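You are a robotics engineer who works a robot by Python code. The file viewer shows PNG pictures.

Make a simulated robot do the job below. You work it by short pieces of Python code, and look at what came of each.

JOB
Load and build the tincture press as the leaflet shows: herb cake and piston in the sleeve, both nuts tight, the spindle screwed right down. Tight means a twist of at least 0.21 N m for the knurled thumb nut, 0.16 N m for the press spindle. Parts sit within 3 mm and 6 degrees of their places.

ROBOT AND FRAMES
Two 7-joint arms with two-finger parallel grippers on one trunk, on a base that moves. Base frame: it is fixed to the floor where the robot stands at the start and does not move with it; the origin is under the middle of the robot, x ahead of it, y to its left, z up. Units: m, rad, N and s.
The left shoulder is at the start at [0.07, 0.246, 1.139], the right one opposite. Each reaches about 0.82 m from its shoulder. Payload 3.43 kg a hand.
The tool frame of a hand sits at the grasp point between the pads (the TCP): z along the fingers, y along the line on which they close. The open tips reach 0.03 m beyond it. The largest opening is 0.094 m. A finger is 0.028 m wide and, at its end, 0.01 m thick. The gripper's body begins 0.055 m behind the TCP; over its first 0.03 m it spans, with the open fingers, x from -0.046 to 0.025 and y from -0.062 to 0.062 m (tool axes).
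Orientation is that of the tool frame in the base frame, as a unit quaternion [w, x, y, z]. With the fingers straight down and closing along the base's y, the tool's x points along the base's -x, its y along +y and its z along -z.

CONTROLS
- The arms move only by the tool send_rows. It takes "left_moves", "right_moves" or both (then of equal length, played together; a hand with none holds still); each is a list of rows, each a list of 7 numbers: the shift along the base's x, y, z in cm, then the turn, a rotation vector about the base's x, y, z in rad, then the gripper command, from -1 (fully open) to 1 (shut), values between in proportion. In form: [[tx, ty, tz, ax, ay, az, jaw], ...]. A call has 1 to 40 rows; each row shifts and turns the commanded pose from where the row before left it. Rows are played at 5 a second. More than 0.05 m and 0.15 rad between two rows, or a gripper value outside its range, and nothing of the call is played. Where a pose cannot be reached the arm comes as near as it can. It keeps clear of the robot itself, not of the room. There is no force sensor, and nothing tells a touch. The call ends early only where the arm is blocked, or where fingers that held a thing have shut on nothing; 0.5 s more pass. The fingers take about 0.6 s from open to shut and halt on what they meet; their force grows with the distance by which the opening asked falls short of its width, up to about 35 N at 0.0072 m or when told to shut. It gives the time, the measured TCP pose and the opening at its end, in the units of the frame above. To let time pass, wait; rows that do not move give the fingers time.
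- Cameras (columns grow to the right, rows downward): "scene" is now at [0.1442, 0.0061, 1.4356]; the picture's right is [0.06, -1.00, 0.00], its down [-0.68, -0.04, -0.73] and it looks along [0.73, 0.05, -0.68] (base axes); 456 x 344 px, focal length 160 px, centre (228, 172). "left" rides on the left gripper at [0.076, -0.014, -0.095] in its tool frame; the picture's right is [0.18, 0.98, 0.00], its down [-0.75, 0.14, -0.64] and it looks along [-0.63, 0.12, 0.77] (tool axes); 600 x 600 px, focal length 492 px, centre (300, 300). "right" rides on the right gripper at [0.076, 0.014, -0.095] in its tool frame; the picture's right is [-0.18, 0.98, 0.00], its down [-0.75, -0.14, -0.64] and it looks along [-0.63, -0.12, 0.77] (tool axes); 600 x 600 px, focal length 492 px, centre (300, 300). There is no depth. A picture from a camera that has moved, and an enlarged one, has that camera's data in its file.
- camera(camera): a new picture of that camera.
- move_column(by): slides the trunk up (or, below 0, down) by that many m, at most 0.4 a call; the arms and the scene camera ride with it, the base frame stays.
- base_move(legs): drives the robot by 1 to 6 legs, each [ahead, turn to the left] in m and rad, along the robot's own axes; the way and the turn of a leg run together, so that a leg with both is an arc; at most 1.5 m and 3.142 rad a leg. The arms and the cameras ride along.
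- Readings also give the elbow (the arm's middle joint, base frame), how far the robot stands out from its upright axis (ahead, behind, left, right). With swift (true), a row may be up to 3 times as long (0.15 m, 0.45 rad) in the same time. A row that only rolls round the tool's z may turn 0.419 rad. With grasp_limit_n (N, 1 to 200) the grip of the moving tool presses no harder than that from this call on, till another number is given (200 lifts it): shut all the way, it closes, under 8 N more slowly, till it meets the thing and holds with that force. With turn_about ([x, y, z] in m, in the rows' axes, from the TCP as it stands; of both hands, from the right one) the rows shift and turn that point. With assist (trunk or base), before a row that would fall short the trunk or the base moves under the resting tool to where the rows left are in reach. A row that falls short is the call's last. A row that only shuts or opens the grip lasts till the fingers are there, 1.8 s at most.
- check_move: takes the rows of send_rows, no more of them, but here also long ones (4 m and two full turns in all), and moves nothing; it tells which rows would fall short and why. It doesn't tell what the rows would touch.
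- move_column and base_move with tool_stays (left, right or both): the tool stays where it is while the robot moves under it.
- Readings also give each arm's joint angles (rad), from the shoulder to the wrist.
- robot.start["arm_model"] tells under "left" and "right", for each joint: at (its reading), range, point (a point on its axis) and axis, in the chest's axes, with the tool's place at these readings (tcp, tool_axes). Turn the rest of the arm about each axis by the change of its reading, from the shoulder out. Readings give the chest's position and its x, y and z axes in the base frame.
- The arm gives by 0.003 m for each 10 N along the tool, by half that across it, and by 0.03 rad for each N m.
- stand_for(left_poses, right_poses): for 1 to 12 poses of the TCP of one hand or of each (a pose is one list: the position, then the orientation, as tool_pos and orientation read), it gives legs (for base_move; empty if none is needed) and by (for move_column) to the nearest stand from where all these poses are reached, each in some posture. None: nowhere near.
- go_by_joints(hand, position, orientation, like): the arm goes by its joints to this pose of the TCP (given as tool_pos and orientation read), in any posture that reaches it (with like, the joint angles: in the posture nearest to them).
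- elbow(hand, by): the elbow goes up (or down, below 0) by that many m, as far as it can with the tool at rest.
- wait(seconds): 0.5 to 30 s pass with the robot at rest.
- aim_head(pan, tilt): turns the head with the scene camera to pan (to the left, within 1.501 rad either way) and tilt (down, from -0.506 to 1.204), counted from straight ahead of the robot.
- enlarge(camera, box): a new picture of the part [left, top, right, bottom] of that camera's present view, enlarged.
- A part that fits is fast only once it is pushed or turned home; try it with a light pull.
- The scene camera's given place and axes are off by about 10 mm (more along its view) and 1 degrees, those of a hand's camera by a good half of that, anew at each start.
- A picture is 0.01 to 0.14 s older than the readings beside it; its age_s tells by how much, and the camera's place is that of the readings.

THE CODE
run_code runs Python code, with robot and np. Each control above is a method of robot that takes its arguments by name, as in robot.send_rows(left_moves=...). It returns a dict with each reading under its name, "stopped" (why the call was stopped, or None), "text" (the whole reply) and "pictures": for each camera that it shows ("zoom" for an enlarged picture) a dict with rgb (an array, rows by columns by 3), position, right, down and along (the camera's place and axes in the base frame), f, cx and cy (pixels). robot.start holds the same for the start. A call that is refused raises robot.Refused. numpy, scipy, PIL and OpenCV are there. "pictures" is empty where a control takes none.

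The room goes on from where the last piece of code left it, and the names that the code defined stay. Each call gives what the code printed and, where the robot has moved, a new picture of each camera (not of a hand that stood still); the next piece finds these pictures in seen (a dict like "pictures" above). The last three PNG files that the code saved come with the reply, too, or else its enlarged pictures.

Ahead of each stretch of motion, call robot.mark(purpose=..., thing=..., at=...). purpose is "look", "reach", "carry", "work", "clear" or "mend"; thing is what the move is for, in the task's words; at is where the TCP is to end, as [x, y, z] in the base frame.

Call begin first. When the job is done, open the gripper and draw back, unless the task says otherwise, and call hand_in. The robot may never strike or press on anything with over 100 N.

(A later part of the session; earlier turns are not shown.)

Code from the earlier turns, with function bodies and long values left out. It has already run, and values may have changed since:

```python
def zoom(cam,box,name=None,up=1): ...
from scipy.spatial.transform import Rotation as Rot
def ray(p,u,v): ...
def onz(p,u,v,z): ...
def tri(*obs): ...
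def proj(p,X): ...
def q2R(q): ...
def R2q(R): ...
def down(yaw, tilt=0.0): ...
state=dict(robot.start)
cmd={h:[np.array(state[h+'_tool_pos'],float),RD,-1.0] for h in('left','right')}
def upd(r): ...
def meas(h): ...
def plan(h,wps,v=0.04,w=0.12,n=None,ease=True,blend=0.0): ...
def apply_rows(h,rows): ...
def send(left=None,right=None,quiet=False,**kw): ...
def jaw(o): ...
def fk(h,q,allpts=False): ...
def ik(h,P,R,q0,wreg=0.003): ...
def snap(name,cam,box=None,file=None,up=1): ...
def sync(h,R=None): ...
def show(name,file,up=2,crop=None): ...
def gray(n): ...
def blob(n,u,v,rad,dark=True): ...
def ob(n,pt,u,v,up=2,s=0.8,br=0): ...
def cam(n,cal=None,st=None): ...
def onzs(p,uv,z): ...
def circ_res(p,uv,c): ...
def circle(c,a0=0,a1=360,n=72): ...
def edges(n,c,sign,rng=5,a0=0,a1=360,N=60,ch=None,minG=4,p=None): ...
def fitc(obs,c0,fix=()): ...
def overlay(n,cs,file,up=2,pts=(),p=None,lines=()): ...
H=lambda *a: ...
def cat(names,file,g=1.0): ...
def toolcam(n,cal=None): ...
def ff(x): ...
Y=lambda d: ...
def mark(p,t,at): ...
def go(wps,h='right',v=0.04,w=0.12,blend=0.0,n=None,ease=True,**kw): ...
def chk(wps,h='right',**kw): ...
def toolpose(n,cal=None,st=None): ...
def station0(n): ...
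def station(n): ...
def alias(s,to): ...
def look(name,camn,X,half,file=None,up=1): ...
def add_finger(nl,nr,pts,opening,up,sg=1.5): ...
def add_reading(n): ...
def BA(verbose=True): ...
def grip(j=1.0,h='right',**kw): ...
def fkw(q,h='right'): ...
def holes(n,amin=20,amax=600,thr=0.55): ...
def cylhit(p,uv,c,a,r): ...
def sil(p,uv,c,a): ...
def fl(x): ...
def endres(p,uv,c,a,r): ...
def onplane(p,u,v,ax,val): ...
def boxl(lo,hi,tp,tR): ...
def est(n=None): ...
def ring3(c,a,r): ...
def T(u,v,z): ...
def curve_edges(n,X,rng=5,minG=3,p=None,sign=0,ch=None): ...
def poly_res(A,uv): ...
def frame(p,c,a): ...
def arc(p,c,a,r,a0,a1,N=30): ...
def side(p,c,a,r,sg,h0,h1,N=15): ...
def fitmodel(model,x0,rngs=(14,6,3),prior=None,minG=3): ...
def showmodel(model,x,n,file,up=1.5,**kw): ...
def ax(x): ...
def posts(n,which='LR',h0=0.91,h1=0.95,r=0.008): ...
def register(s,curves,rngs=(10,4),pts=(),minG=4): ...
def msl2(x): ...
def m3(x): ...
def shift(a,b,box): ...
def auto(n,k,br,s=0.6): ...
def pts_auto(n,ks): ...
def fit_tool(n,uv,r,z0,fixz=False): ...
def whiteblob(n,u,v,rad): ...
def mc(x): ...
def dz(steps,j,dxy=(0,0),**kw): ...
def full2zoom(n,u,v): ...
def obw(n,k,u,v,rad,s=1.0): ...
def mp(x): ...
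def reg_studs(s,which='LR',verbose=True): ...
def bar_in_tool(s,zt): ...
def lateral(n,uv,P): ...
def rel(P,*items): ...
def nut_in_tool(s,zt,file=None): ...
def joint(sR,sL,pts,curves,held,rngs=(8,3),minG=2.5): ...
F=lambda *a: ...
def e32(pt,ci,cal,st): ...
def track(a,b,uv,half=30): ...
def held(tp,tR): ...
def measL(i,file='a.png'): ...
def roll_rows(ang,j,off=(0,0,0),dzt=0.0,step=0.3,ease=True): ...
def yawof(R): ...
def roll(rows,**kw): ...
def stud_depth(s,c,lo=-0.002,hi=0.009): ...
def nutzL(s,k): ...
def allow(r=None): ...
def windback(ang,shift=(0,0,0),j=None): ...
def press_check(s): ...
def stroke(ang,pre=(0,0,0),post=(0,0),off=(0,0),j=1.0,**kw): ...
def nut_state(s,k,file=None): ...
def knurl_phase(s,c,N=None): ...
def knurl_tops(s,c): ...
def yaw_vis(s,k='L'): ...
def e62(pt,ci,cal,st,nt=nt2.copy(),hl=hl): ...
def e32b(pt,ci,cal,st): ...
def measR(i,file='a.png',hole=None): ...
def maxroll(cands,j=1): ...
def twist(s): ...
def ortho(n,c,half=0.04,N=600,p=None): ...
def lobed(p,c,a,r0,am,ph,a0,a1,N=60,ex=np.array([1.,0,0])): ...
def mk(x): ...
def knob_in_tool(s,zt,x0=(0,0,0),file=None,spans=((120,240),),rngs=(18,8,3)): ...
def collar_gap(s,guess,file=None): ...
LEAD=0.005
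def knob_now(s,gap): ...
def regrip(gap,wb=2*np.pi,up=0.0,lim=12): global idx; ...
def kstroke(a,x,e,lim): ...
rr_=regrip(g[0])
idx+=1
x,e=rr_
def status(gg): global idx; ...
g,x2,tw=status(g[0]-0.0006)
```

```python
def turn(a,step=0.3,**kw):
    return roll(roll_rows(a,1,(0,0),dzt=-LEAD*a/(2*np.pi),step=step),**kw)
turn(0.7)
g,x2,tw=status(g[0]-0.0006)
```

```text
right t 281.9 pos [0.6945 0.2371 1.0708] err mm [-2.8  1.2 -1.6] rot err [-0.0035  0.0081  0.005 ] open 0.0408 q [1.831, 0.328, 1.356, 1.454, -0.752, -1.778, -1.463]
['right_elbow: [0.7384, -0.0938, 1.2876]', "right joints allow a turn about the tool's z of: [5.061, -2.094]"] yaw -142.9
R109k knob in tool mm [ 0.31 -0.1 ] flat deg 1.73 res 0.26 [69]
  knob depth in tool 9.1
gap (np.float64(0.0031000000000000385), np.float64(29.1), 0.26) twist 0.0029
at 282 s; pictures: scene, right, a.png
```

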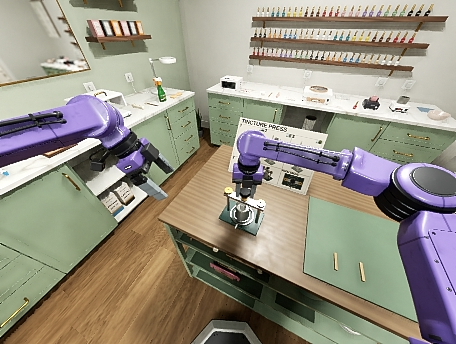

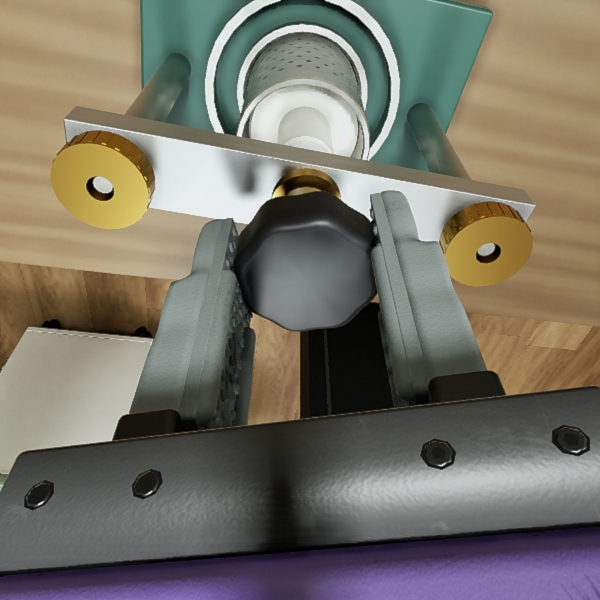

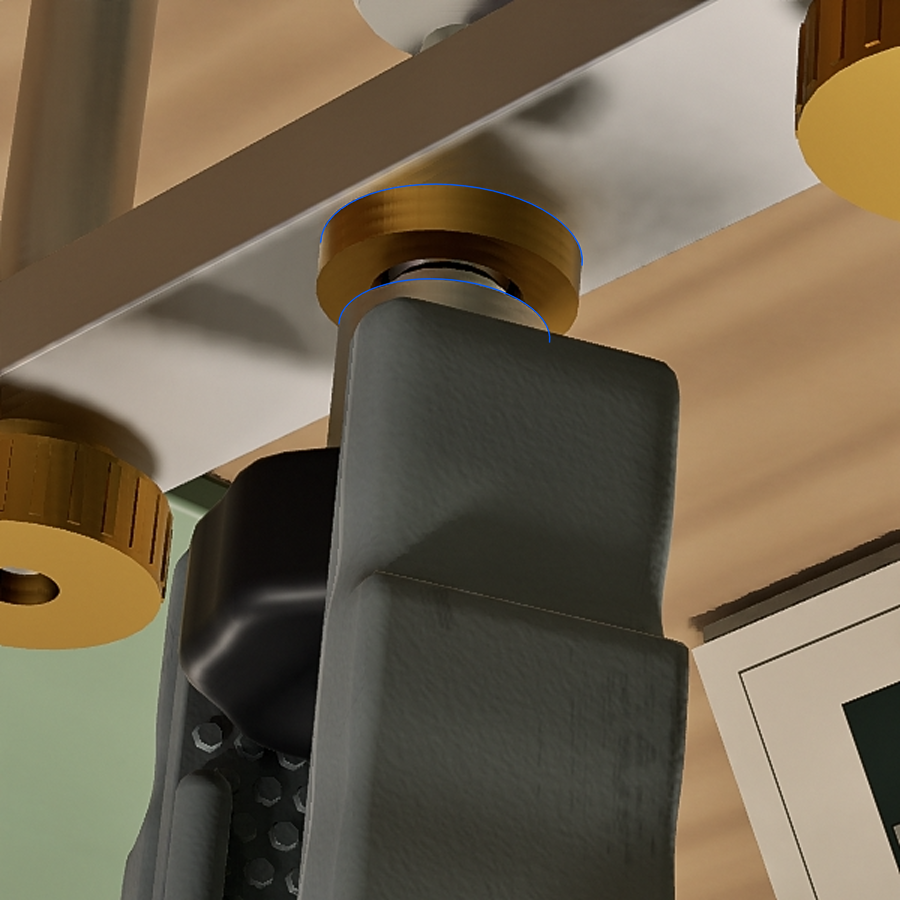

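```python
turn(1.8)
g,x2,tw=status(g[0]-0.0014)
```

```text
right t 283.8 pos [0.6952 0.24   1.0704] err mm [-2.1  4.1 -0.6] rot err [0.0065 0.0053 0.0011] open 0.0408 q [2.098, 0.218, 0.997, 1.452, -0.541, -1.478, 0.108]
['right_elbow: [0.7056, -0.084, 1.3505]', "right joints allow a turn about the tool's z of: [3.316, -4.014]"] yaw 113.9
R110k knob in tool mm [ 0.08 -0.2 ] flat deg 1.42 res 0.19 [68]
  knob depth in tool 9.4
gap (np.float64(0.0018000000000000013), np.float64(40.5), 0.25) twist 0.0006
at 284 s; pictures: scene, right, a.png
```

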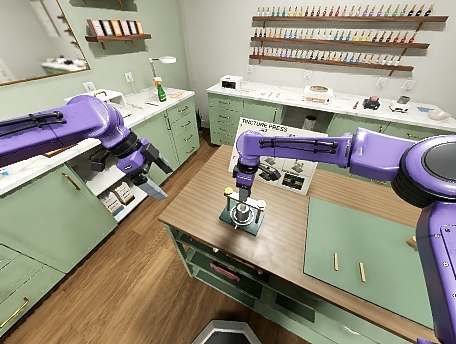

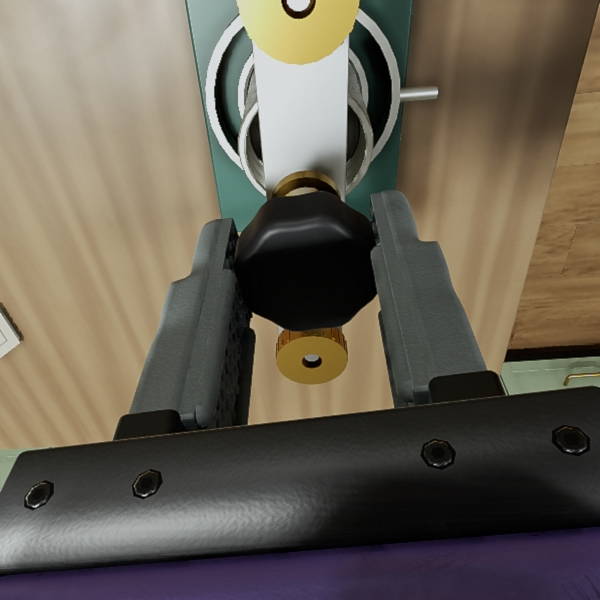

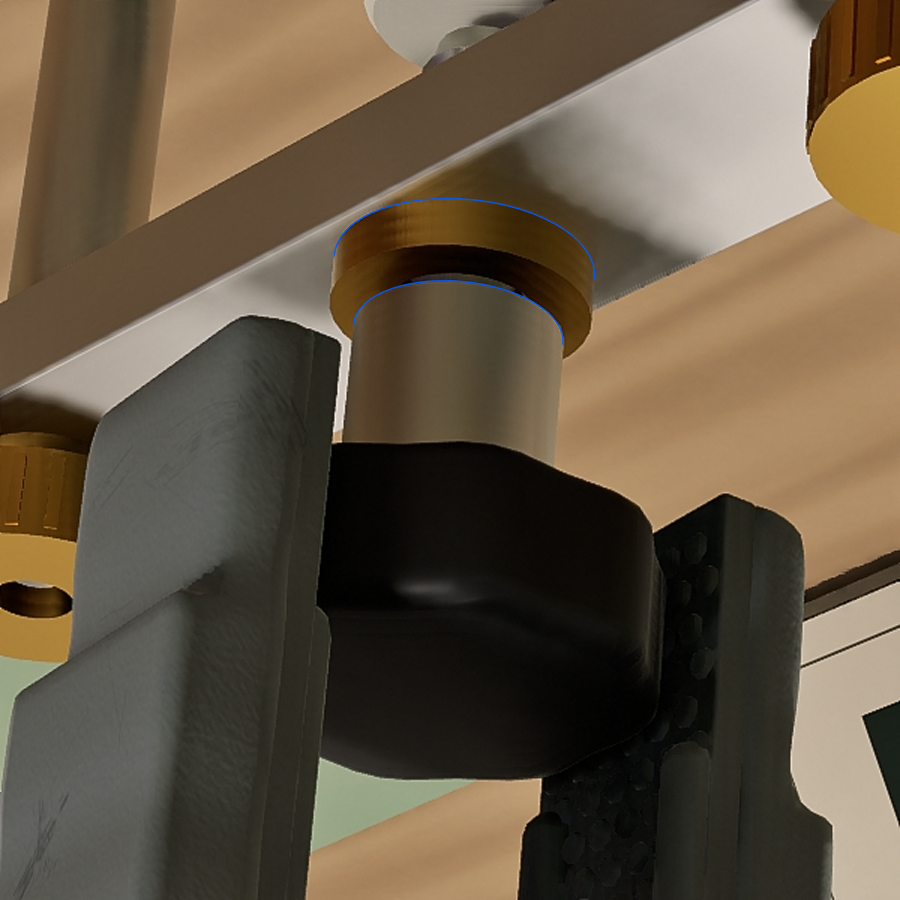

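```python
rows=roll_rows(1.3,1,(0,0),dzt=-LEAD*1.3/(2*np.pi),step=0.3)
for r_ in rows: r_[0]+=-0.12/len(rows); r_[1]+=0.15/len(rows)
roll(rows)
g,x2,tw=status(g[0]-0.001)
```

```text
right t 285.6 pos [0.6972 0.2385 1.0689] err mm [ 1.1  1.1 -1.1] rot err [ 0.005  -0.0055  0.0013] open 0.0408 q [2.279, 0.065, 0.733, 1.454, -0.293, -1.286, 1.187]
['right_elbow: [0.6644, -0.0677, 1.3917]', "right joints allow a turn about the tool's z of: [1.92, -5.236]"] yaw 39.4
R111k knob in tool mm [ 0.03 -0.2 ] flat deg 1.36 res 0.26 [69]
  knob depth in tool 9.2
gap (np.float64(0.0007000000000000008), np.float64(72.1), 0.17) twist 0.0011
at 286 s; pictures: scene, right, a.png
```

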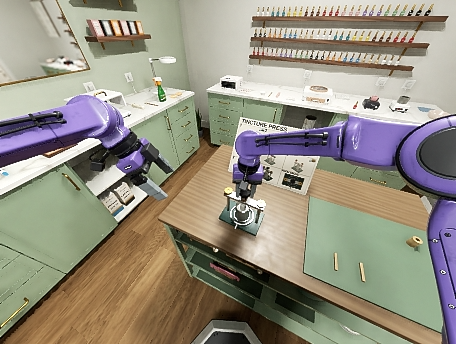

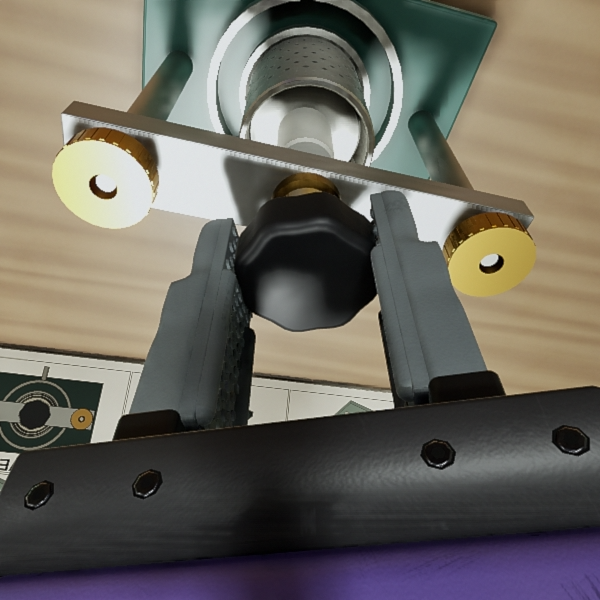

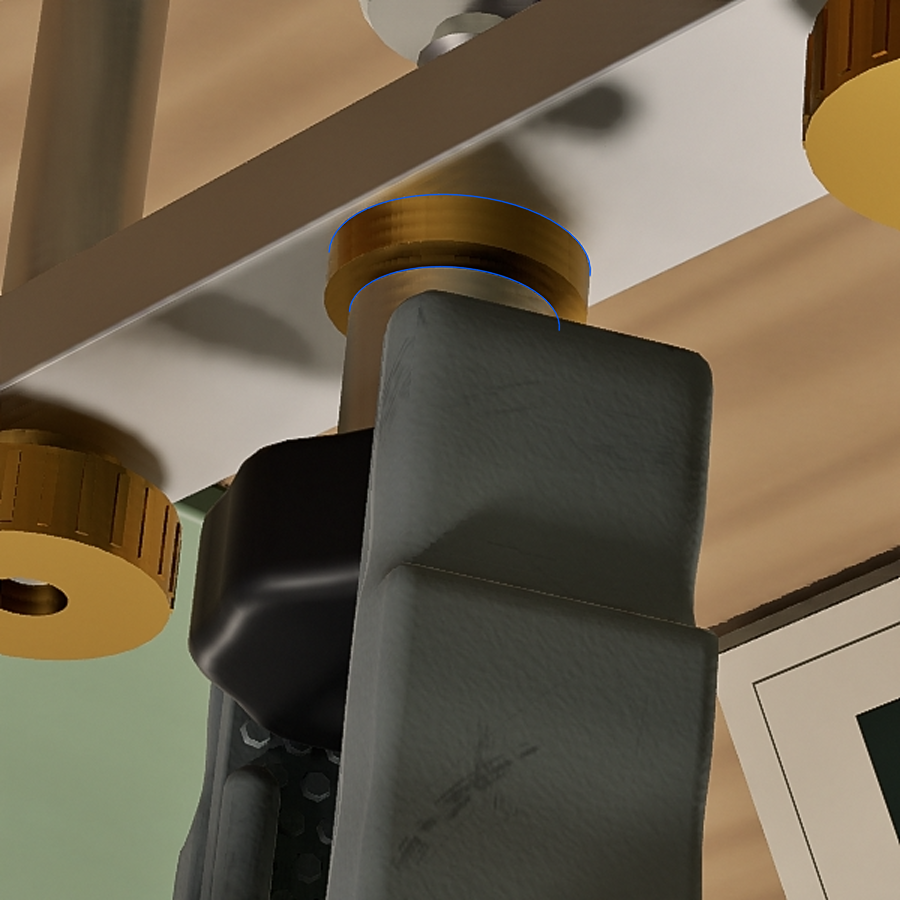

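```python
turn(0.5,step=0.25)
g,x2,tw=status(g[0]-0.0004)
for k in range(4):
    if tw>0.006 or abs(np.degrees(x2[2])-1.4)>1.0 or state['stopped']:break
    turn(0.15)
    g,x2,tw=status(g[0])
```

```text
right t 286.8 pos [0.6968 0.2373 1.0681] err mm [ 0.7 -0.1 -1.5] rot err [ 0.0021 -0.0043 -0.0021] open 0.0408 q [2.353, -0.023, 0.616, 1.459, -0.143, -1.215, 1.571]
['right_elbow: [0.6399, -0.0612, 1.4071]', "right joints allow a turn about the tool's z of: [1.396, -5.76]"] yaw 10.8
R112k knob in tool mm [ 0.67 -0.11] flat deg 1.41 res 0.38 [70]
  knob depth in tool 8.5
gap (np.float64(0.00030000000000000057), np.float64(77.4), 0.2) twist -0.002
right t 287.8 pos [0.6968 0.2371 1.068 ] err mm [ 0.7 -0.3 -1.5] rot err [ 0.0014 -0.0042 -0.0004] open 0.0408 q [2.365, -0.04, 0.597, 1.459, -0.113, -1.208, 1.698]
['right_elbow: [0.6337, -0.0571, 1.4045]', "right joints allow a turn about the tool's z of: [1.222, -5.934]"] yaw 2.2
R113k knob in tool mm [ 0.15 -0.18] flat deg 1.37 res 0.34 [69]
  knob depth in tool 9.0
gap (np.float64(0.00020000000000000052), np.float64(68.6), 0.32) twist -0.0001
right t 288.8 pos [0.6967 0.2369 1.0679] err mm [ 0.6 -0.5 -1.4] rot err [-0.0033 -0.0059 -0.0025] open 0.0408 q [2.384, -0.07, 0.564, 1.457, -0.063, -1.197, 1.813]
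['right_elbow: [0.6271, -0.0499, 1.409]', "right joints allow a turn about the tool's z of: [1.047, -6.109]"] yaw -6.4
R114k knob in tool mm [ 0.17 -0.15] flat deg 1.43 res 0.3 [69]
  knob depth in tool 9.0
gap (np.float64(0.00010000000000000048), np.float64(49.7), 0.27) twist -0.0011
right t 290.0 pos [0.6968 0.2373 1.0678] err mm [ 0.7 -0.1 -1.4] rot err [ 0.0003 -0.0039 -0.0012] open 0.0408 q [2.4, -0.098, 0.531, 1.457, -0.014, -1.182, 1.927]
['right_elbow: [0.6155, -0.0519, 1.4121]', "right joints allow a turn about the tool's z of: [1.047, -6.109]"] yaw -15.0
R115k knob in tool mm [ 0.3  -0.16] flat deg 1.37 res 0.38 [69]
  knob depth in tool 8.8
gap (np.float64(-4.999999999999959e-05), np.float64(50.0), 0.27) twist -0.0013
right t 290.8 pos [0.6967 0.2371 1.0677] err mm [ 0.6 -0.3 -1.4] rot err [-0.0054 -0.0086  0.007 ] open 0.0408 q [2.417, -0.129, 0.501, 1.459, 0.033, -1.171, 2.035]
['right_elbow: [0.6105, -0.0445, 1.4114]', "right joints allow a turn about the tool's z of: [0.873, -6.283]"] yaw -23.6
R116k knob in tool mm [ 0.2  -0.17] flat deg 1.31 res 0.29 [68]
  knob depth in tool 9.0
gap (np.float64(-0.00014999999999999963), np.float64(41.7), 0.29) twist 0.0067
at 291 s; pictures: scene, right, a.png
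```

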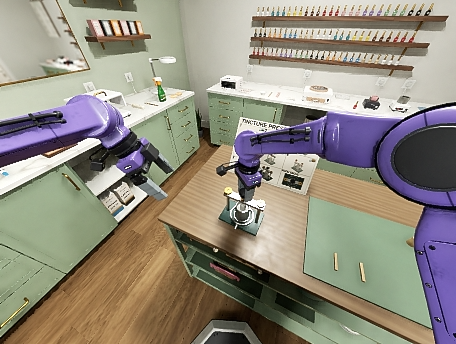

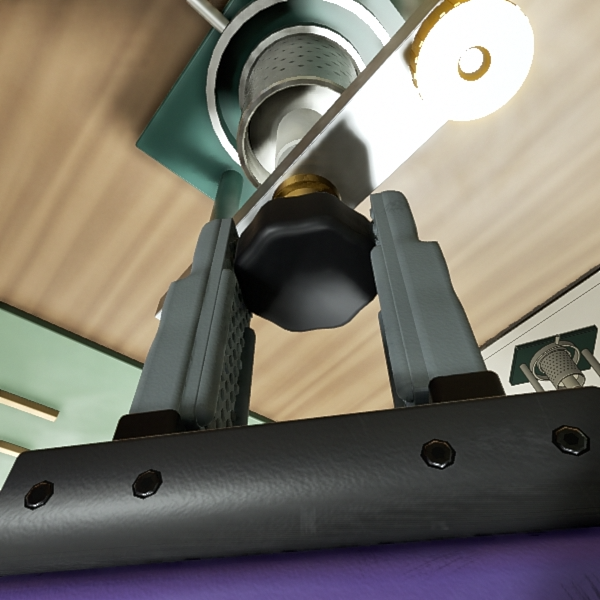

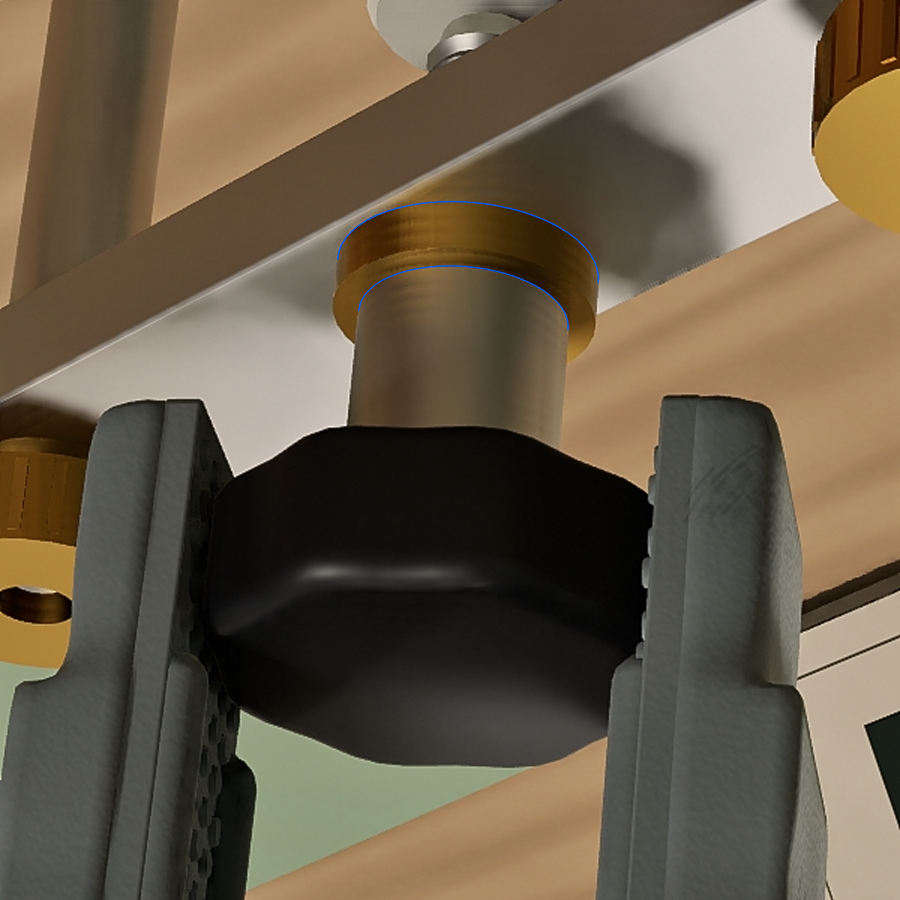

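```python
roll([[0,0,0,0,0,-0.09,1.0]],grasp_limit_n=15)
g,x2,tw=status(0.0)
```

```text
right t 291.6 pos [0.6966 0.237  1.0676] err mm [ 0.5 -0.4 -1.5] rot err [-0.0054 -0.0062 -0.0014] open 0.0406 q [2.424, -0.138, 0.492, 1.459, 0.049, -1.169, 2.124]
['right_elbow: [0.6082, -0.0438, 1.4143]', "right joints allow a turn about the tool's z of: [0.698, -6.283]"] yaw -28.7
R117k knob in tool mm [-0.3  -0.23] flat deg 1.26 res 0.24 [69]
  knob depth in tool 9.5
gap (np.float64(-0.00019999999999999966), np.float64(44.1), 0.19) twist -0.0013
at 292 s; pictures: scene, right, a.png
```

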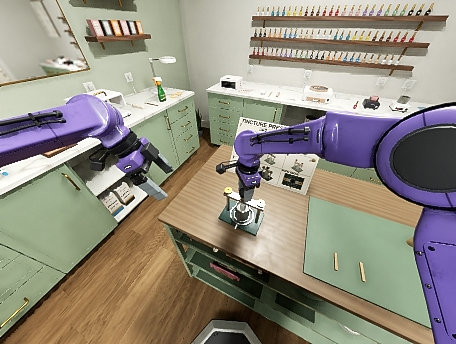

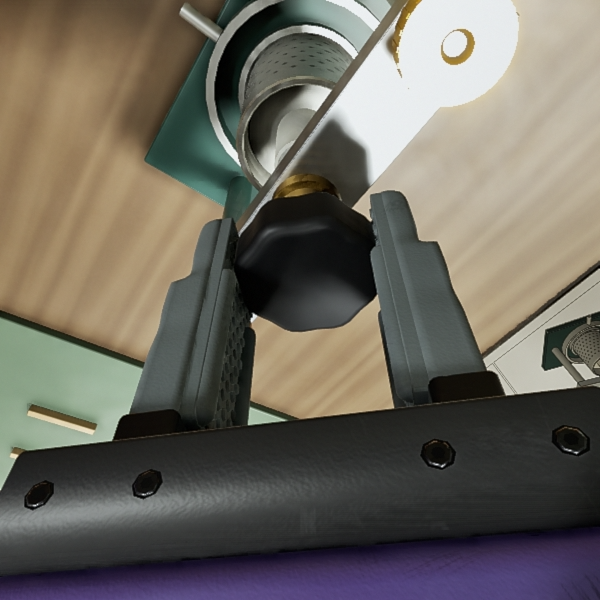

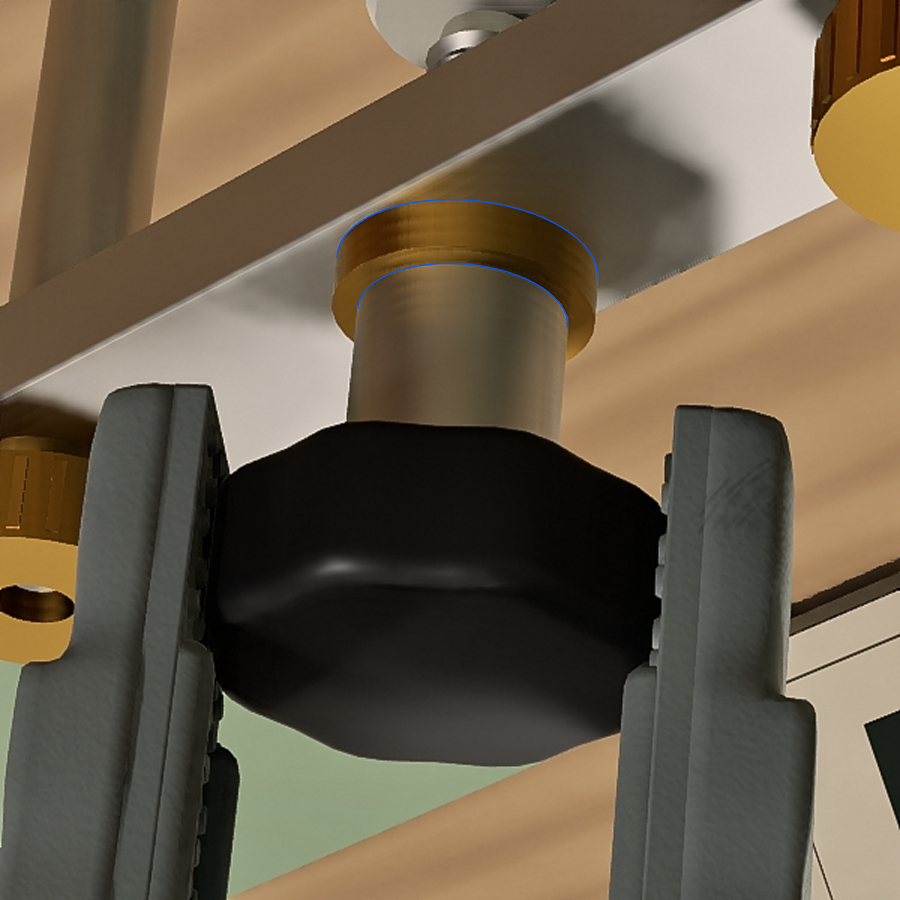

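```python
for k in range(4):
    turn(0.14)
    g,x2,tw=status(0.0)
    if tw>0.008 or abs(np.degrees(x2[2])-1.3)>0.8 or state['stopped']:break
```

```text
right t 292.5 pos [0.6965 0.2369 1.0675] err mm [ 0.4 -0.5 -1.5] rot err [-0.0034 -0.0043  0.007 ] open 0.0406 q [2.438, -0.161, 0.466, 1.461, 0.094, -1.161, 2.224]
['right_elbow: [0.6014, -0.0442, 1.4165]', "right joints allow a turn about the tool's z of: [0.524, -6.283]"] yaw -36.8
R118k knob in tool mm [-0.04 -0.19] flat deg 1.22 res 0.3 [69]
  knob depth in tool 9.2
gap (np.float64(-0.0002499999999999997), np.float64(35.0), 0.28) twist 0.0065
right t 293.4 pos [0.6964 0.2368 1.0674] err mm [ 0.3 -0.6 -1.5] rot err [-0.0064 -0.0048  0.0128] open 0.0406 q [2.447, -0.188, 0.438, 1.457, 0.141, -1.157, 2.328]
['right_elbow: [0.5961, -0.0416, 1.4196]', "right joints allow a turn about the tool's z of: [0.524, -6.283]"] yaw -44.8
R119k knob in tool mm [-0.09 -0.24] flat deg 0.94 res 0.33 [69]
  knob depth in tool 9.2
gap (np.float64(-0.00044999999999999977), np.float64(39.9), 0.24) twist 0.0115
at 293 s; pictures: scene, right, a.png
```

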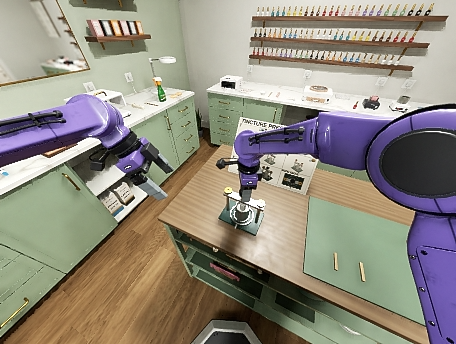

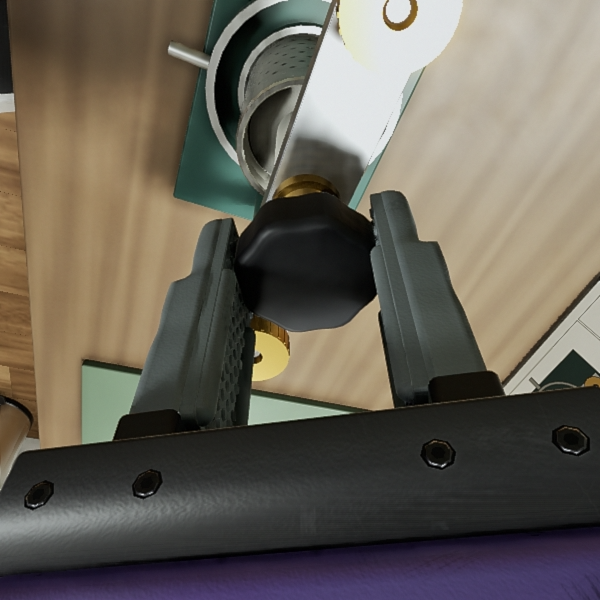

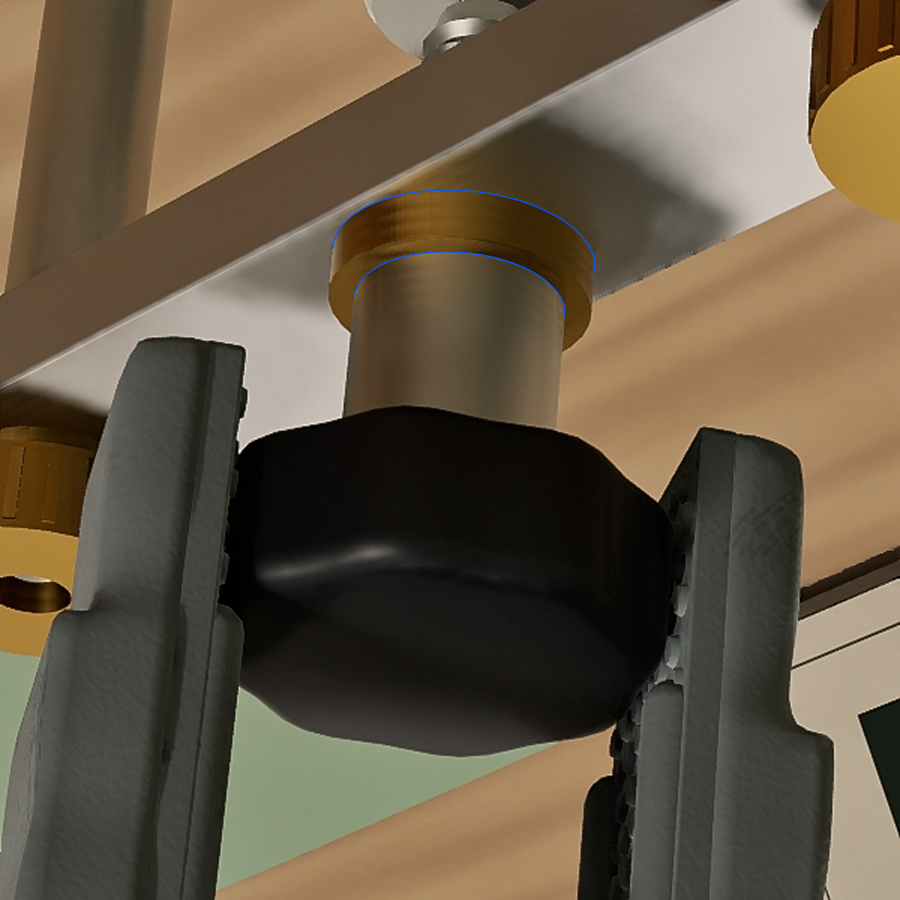

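```python
turn(0.13)
g,x2,tw=status(0.0)
```

```text
right t 294.2 pos [0.6949 0.2372 1.0656] err mm [-1.2 -0.2 -3.2] rot err [-0.0032 -0.0013  0.0121] open 0.0409 q [2.461, -0.213, 0.415, 1.461, 0.187, -1.15, 2.426]
['right_elbow: [0.5873, -0.0381, 1.4164]', "right joints allow a turn about the tool's z of: [0.349, -6.283]"] yaw -52.2
R120k knob in tool mm [ 0.22 -0.04] flat deg -0.46 res 0.45 [70]
  knob depth in tool 8.0
gap (np.float64(-0.0004999999999999998), np.float64(37.8), 0.26) twist 0.0111
at 294 s; pictures: scene, right, a.png
```

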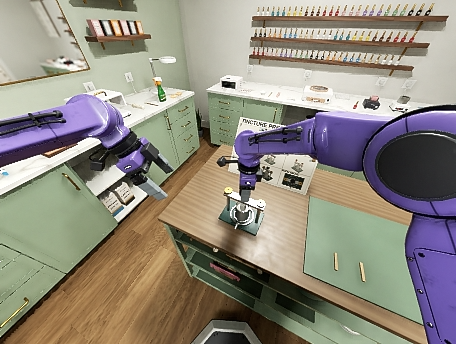

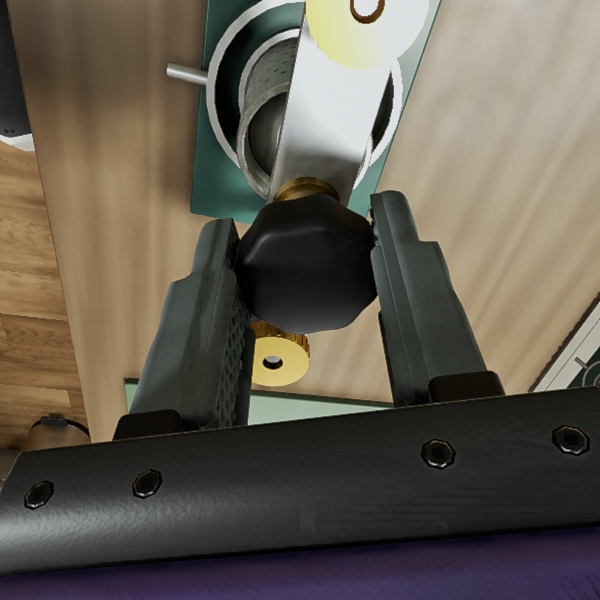

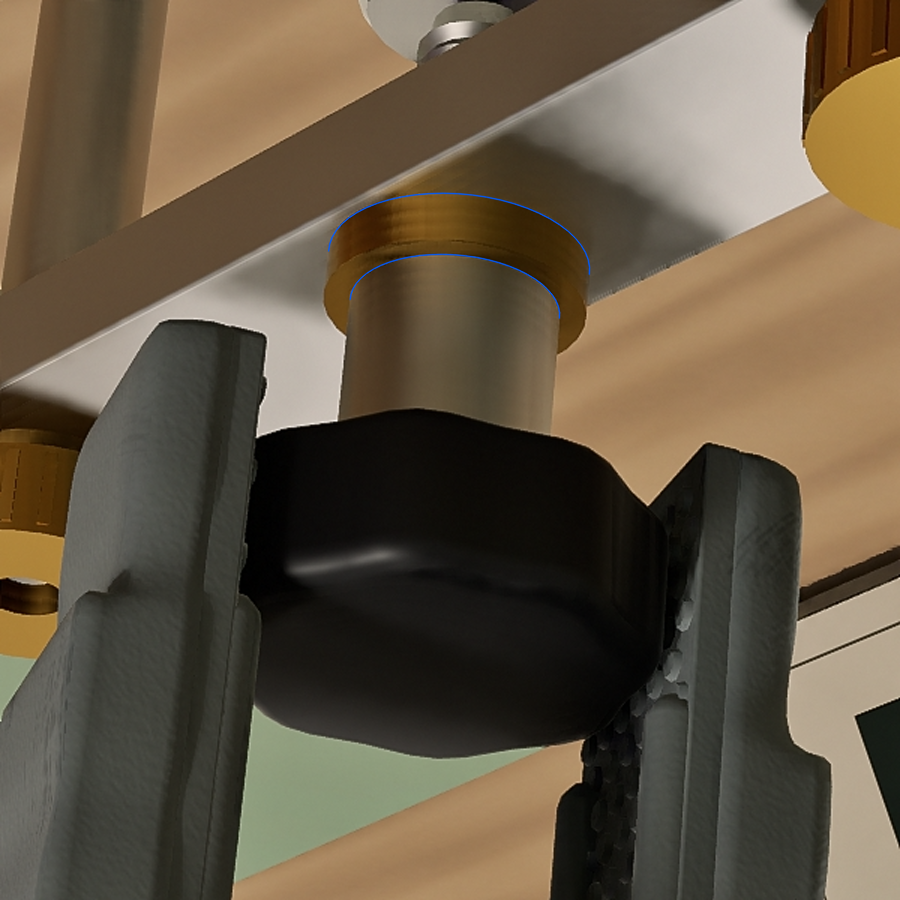

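```python
roll([[0,0,0,0,0,-0.08,1.0]])
g,x2,tw=status(0.0)
```

```text
right t 295.1 pos [0.6954 0.2392 1.0672] err mm [-0.7  1.8 -1.6] rot err [-0.0024 -0.0037  0.0107] open 0.041 q [2.466, -0.23, 0.401, 1.457, 0.215, -1.148, 2.491]
['right_elbow: [0.5837, -0.0349, 1.42]', "right joints allow a turn about the tool's z of: [0.175, -6.283]"] yaw -56.8
R121k knob in tool mm [-1.64 -0.14] flat deg -3.53 res 0.34 [70]
  knob depth in tool 8.8
gap (np.float64(-0.0004999999999999998), np.float64(43.2), 0.22) twist 0.0099
at 295 s; pictures: scene, right, a.png
```

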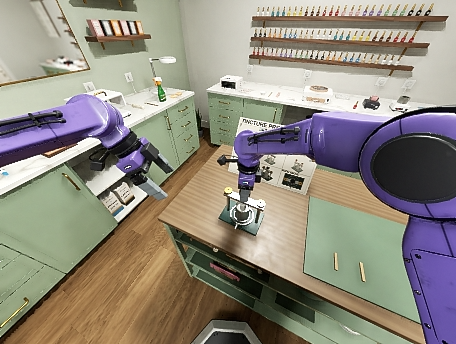

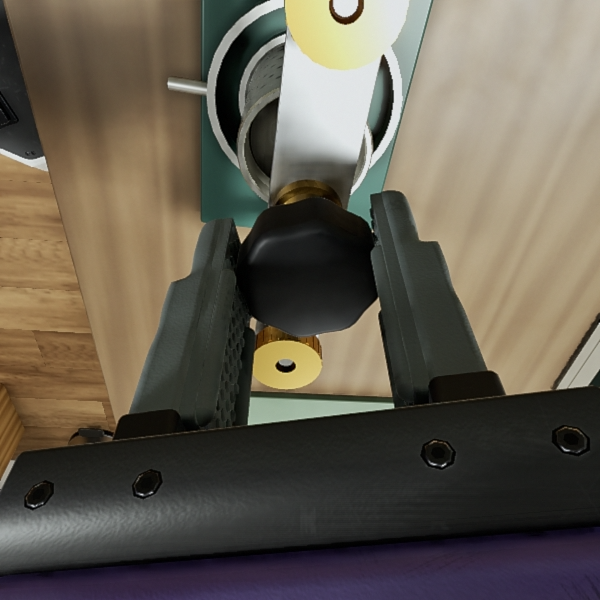

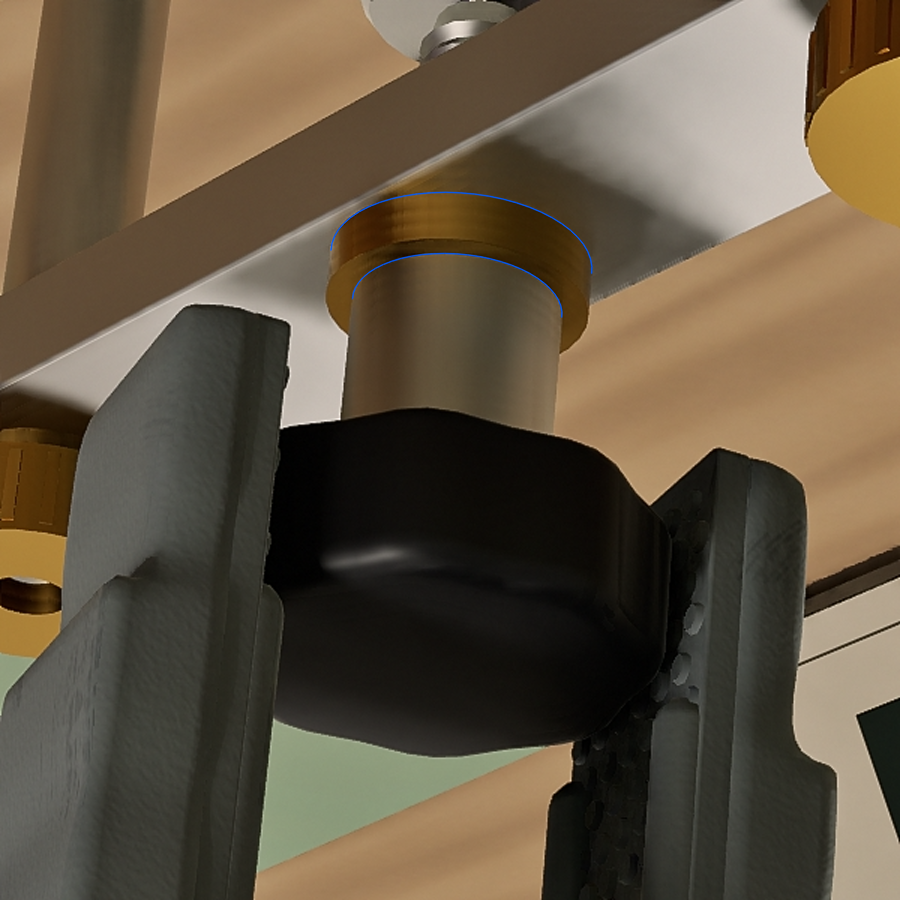

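```python
p0=cmd['right'][0].copy();R0=cmd['right'][1]
p1=p0+np.array([0,0,0.06]);hd=0.69
fw=np.array([np.cos(hd),np.sin(hd),0]);lf=np.array([-np.sin(hd),np.cos(hd),0])
p2=p0+np.array([0,0,0.12])-0.05*fw-0.11*lf
R2=Rot.from_rotvec([0,0,0.35])*R0
mark('clear','press spindle',p2)
wps=[(p1,R0,jaw(0.07)),(p2,R2,-1)]
print(chk(wps))
grip(jaw(0.058),grasp_limit_n=200)
print(state['stopped'])
```

```text
7 every row is in reach
True
right t 295.6 pos [0.6947 0.2379 1.0674] err mm [-1.4  0.5 -1.4] rot err [-0.0015 -0.0019  0.0017] open 0.0579 q [2.468, -0.232, 0.4, 1.461, 0.218, -1.147, 2.496]
None
at 296 s; pictures: scene, right
```

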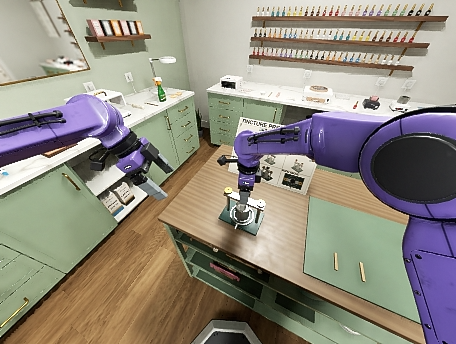

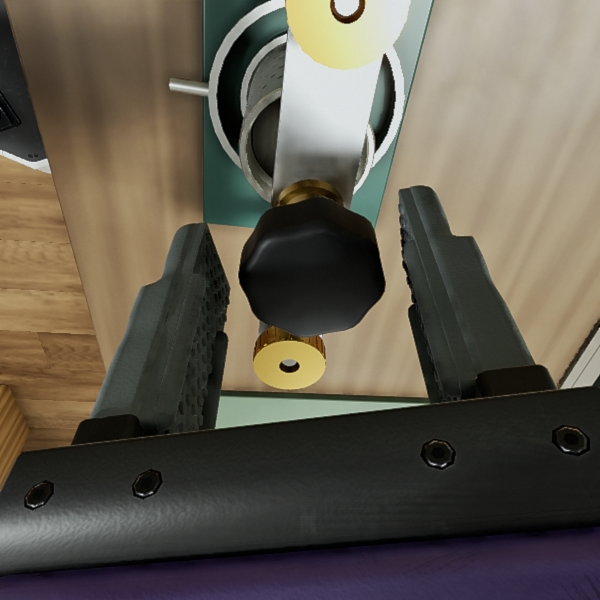

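```python
go(wps)
idx+=1
print(collar_gap('L%d'%idx,0.0))
look('L%db'%idx,'left',np.array([0.6957,0.2385,0.98]),170,'a.png',1.5)
look('S%da'%idx,'scene',np.array([0.6957,0.2385,0.98]),34,'b.png',2)
snap('S%db'%idx,'scene',[225,112,335,200],'c.png',2)
```

```text
right t 297.7 pos [0.7283 0.1219 1.185 ] err mm [ 0.7  1.1 -3.8] rot err [-0.0047 -0.0017 -0.0012] open 0.0922 q [2.815, 0.147, 0.412, 1.745, 0.106, -1.372, 2.192]
(np.float64(-0.0004999999999999998), np.float64(37.0), 0.21)
at 298 s; pictures: scene, right, a.png, b.png, c.png
```

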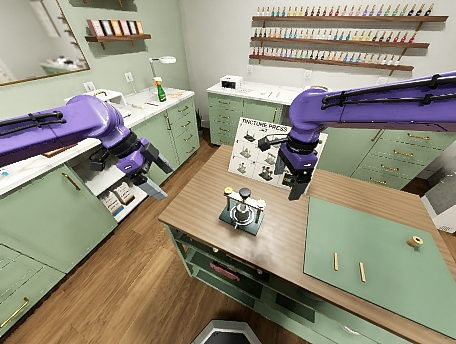

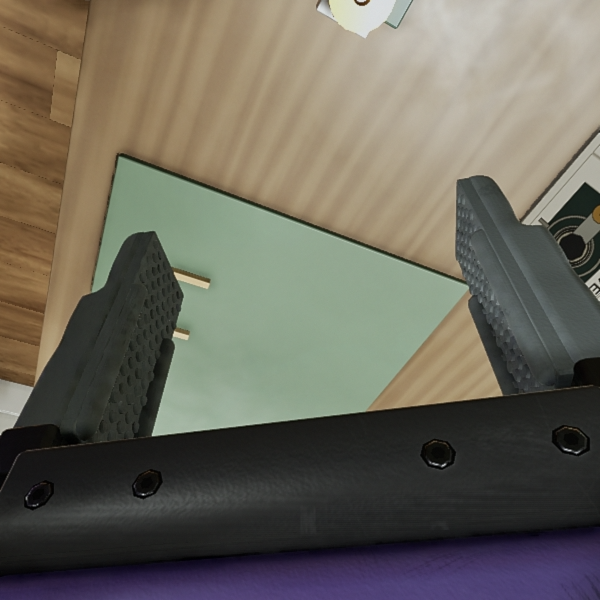

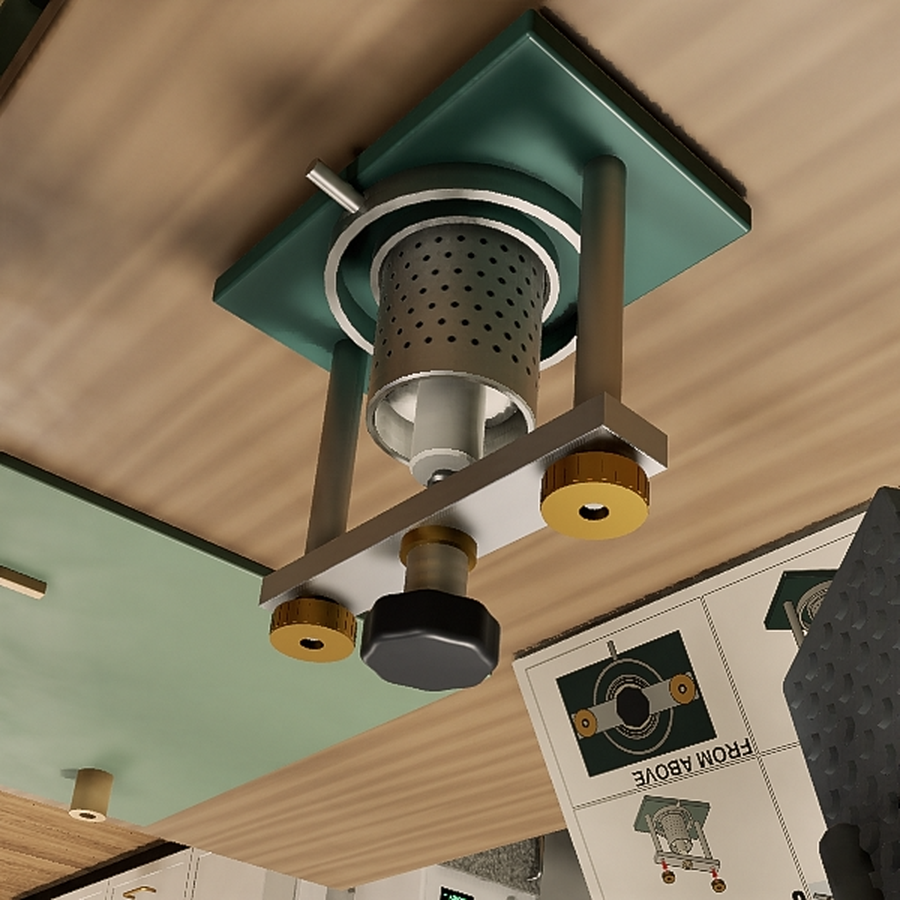

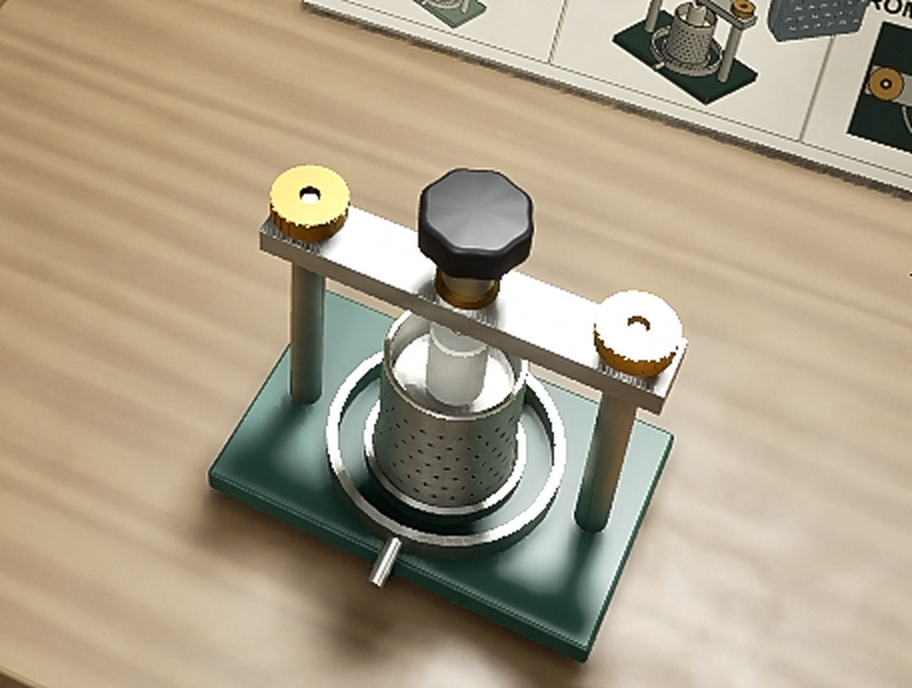

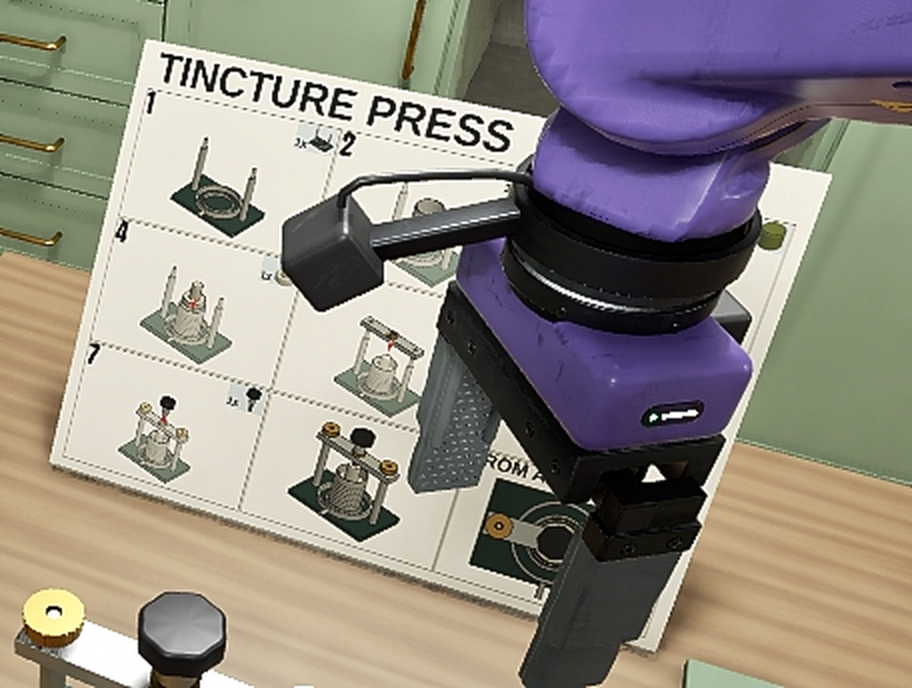

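```python
snap('S%dc'%idx,'scene',[254,161,280,183],'a.png',2)
look('L%dc'%idx,'left',np.array([0.6957,0.2385,0.975]),60,'b.png',1.5)
print(press_check('L%d'%(idx+1)))
```

```text
leaflet [-0.41  0.44] plate [-0.72  0.75] bench edge [-0.26  0.73]
None
at 298 s; pictures: a.png, b.png
```

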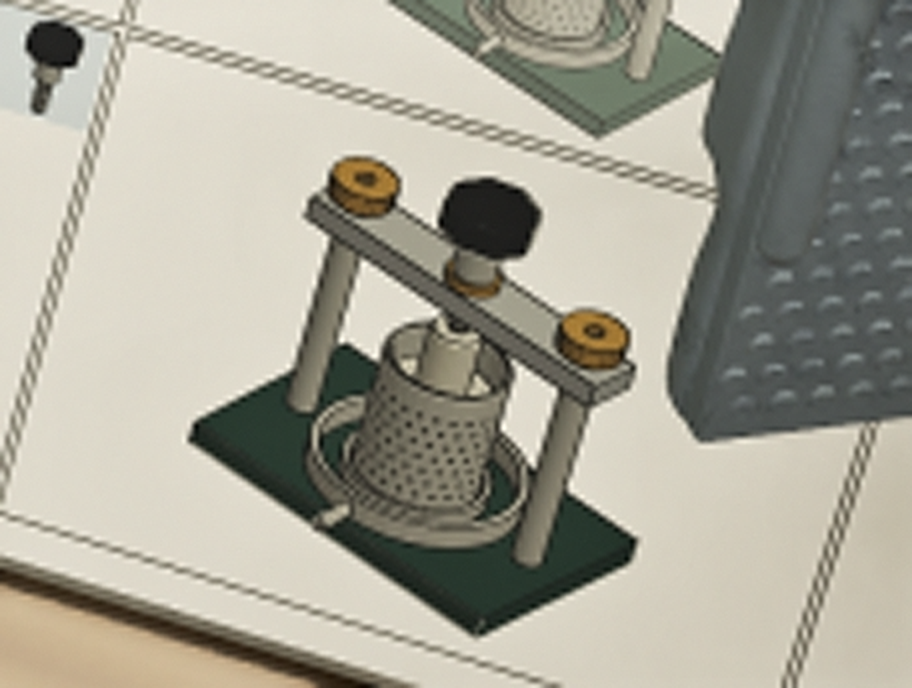

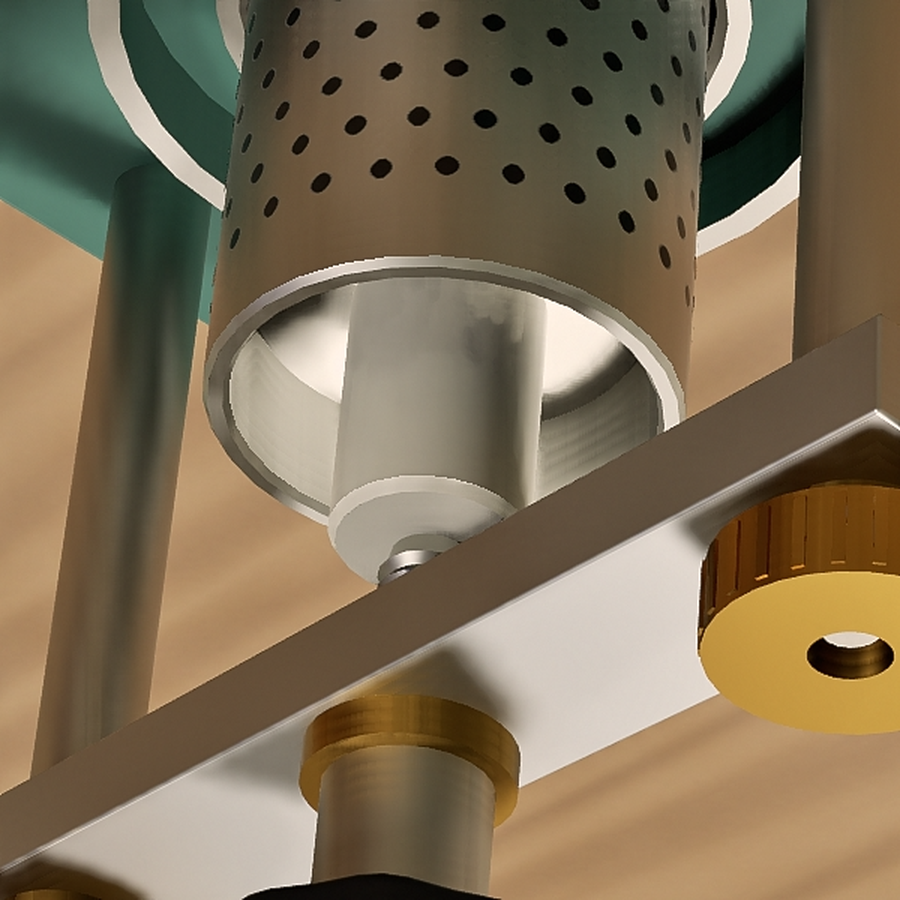

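Request:
hand_in()

```text
Handed in.
```

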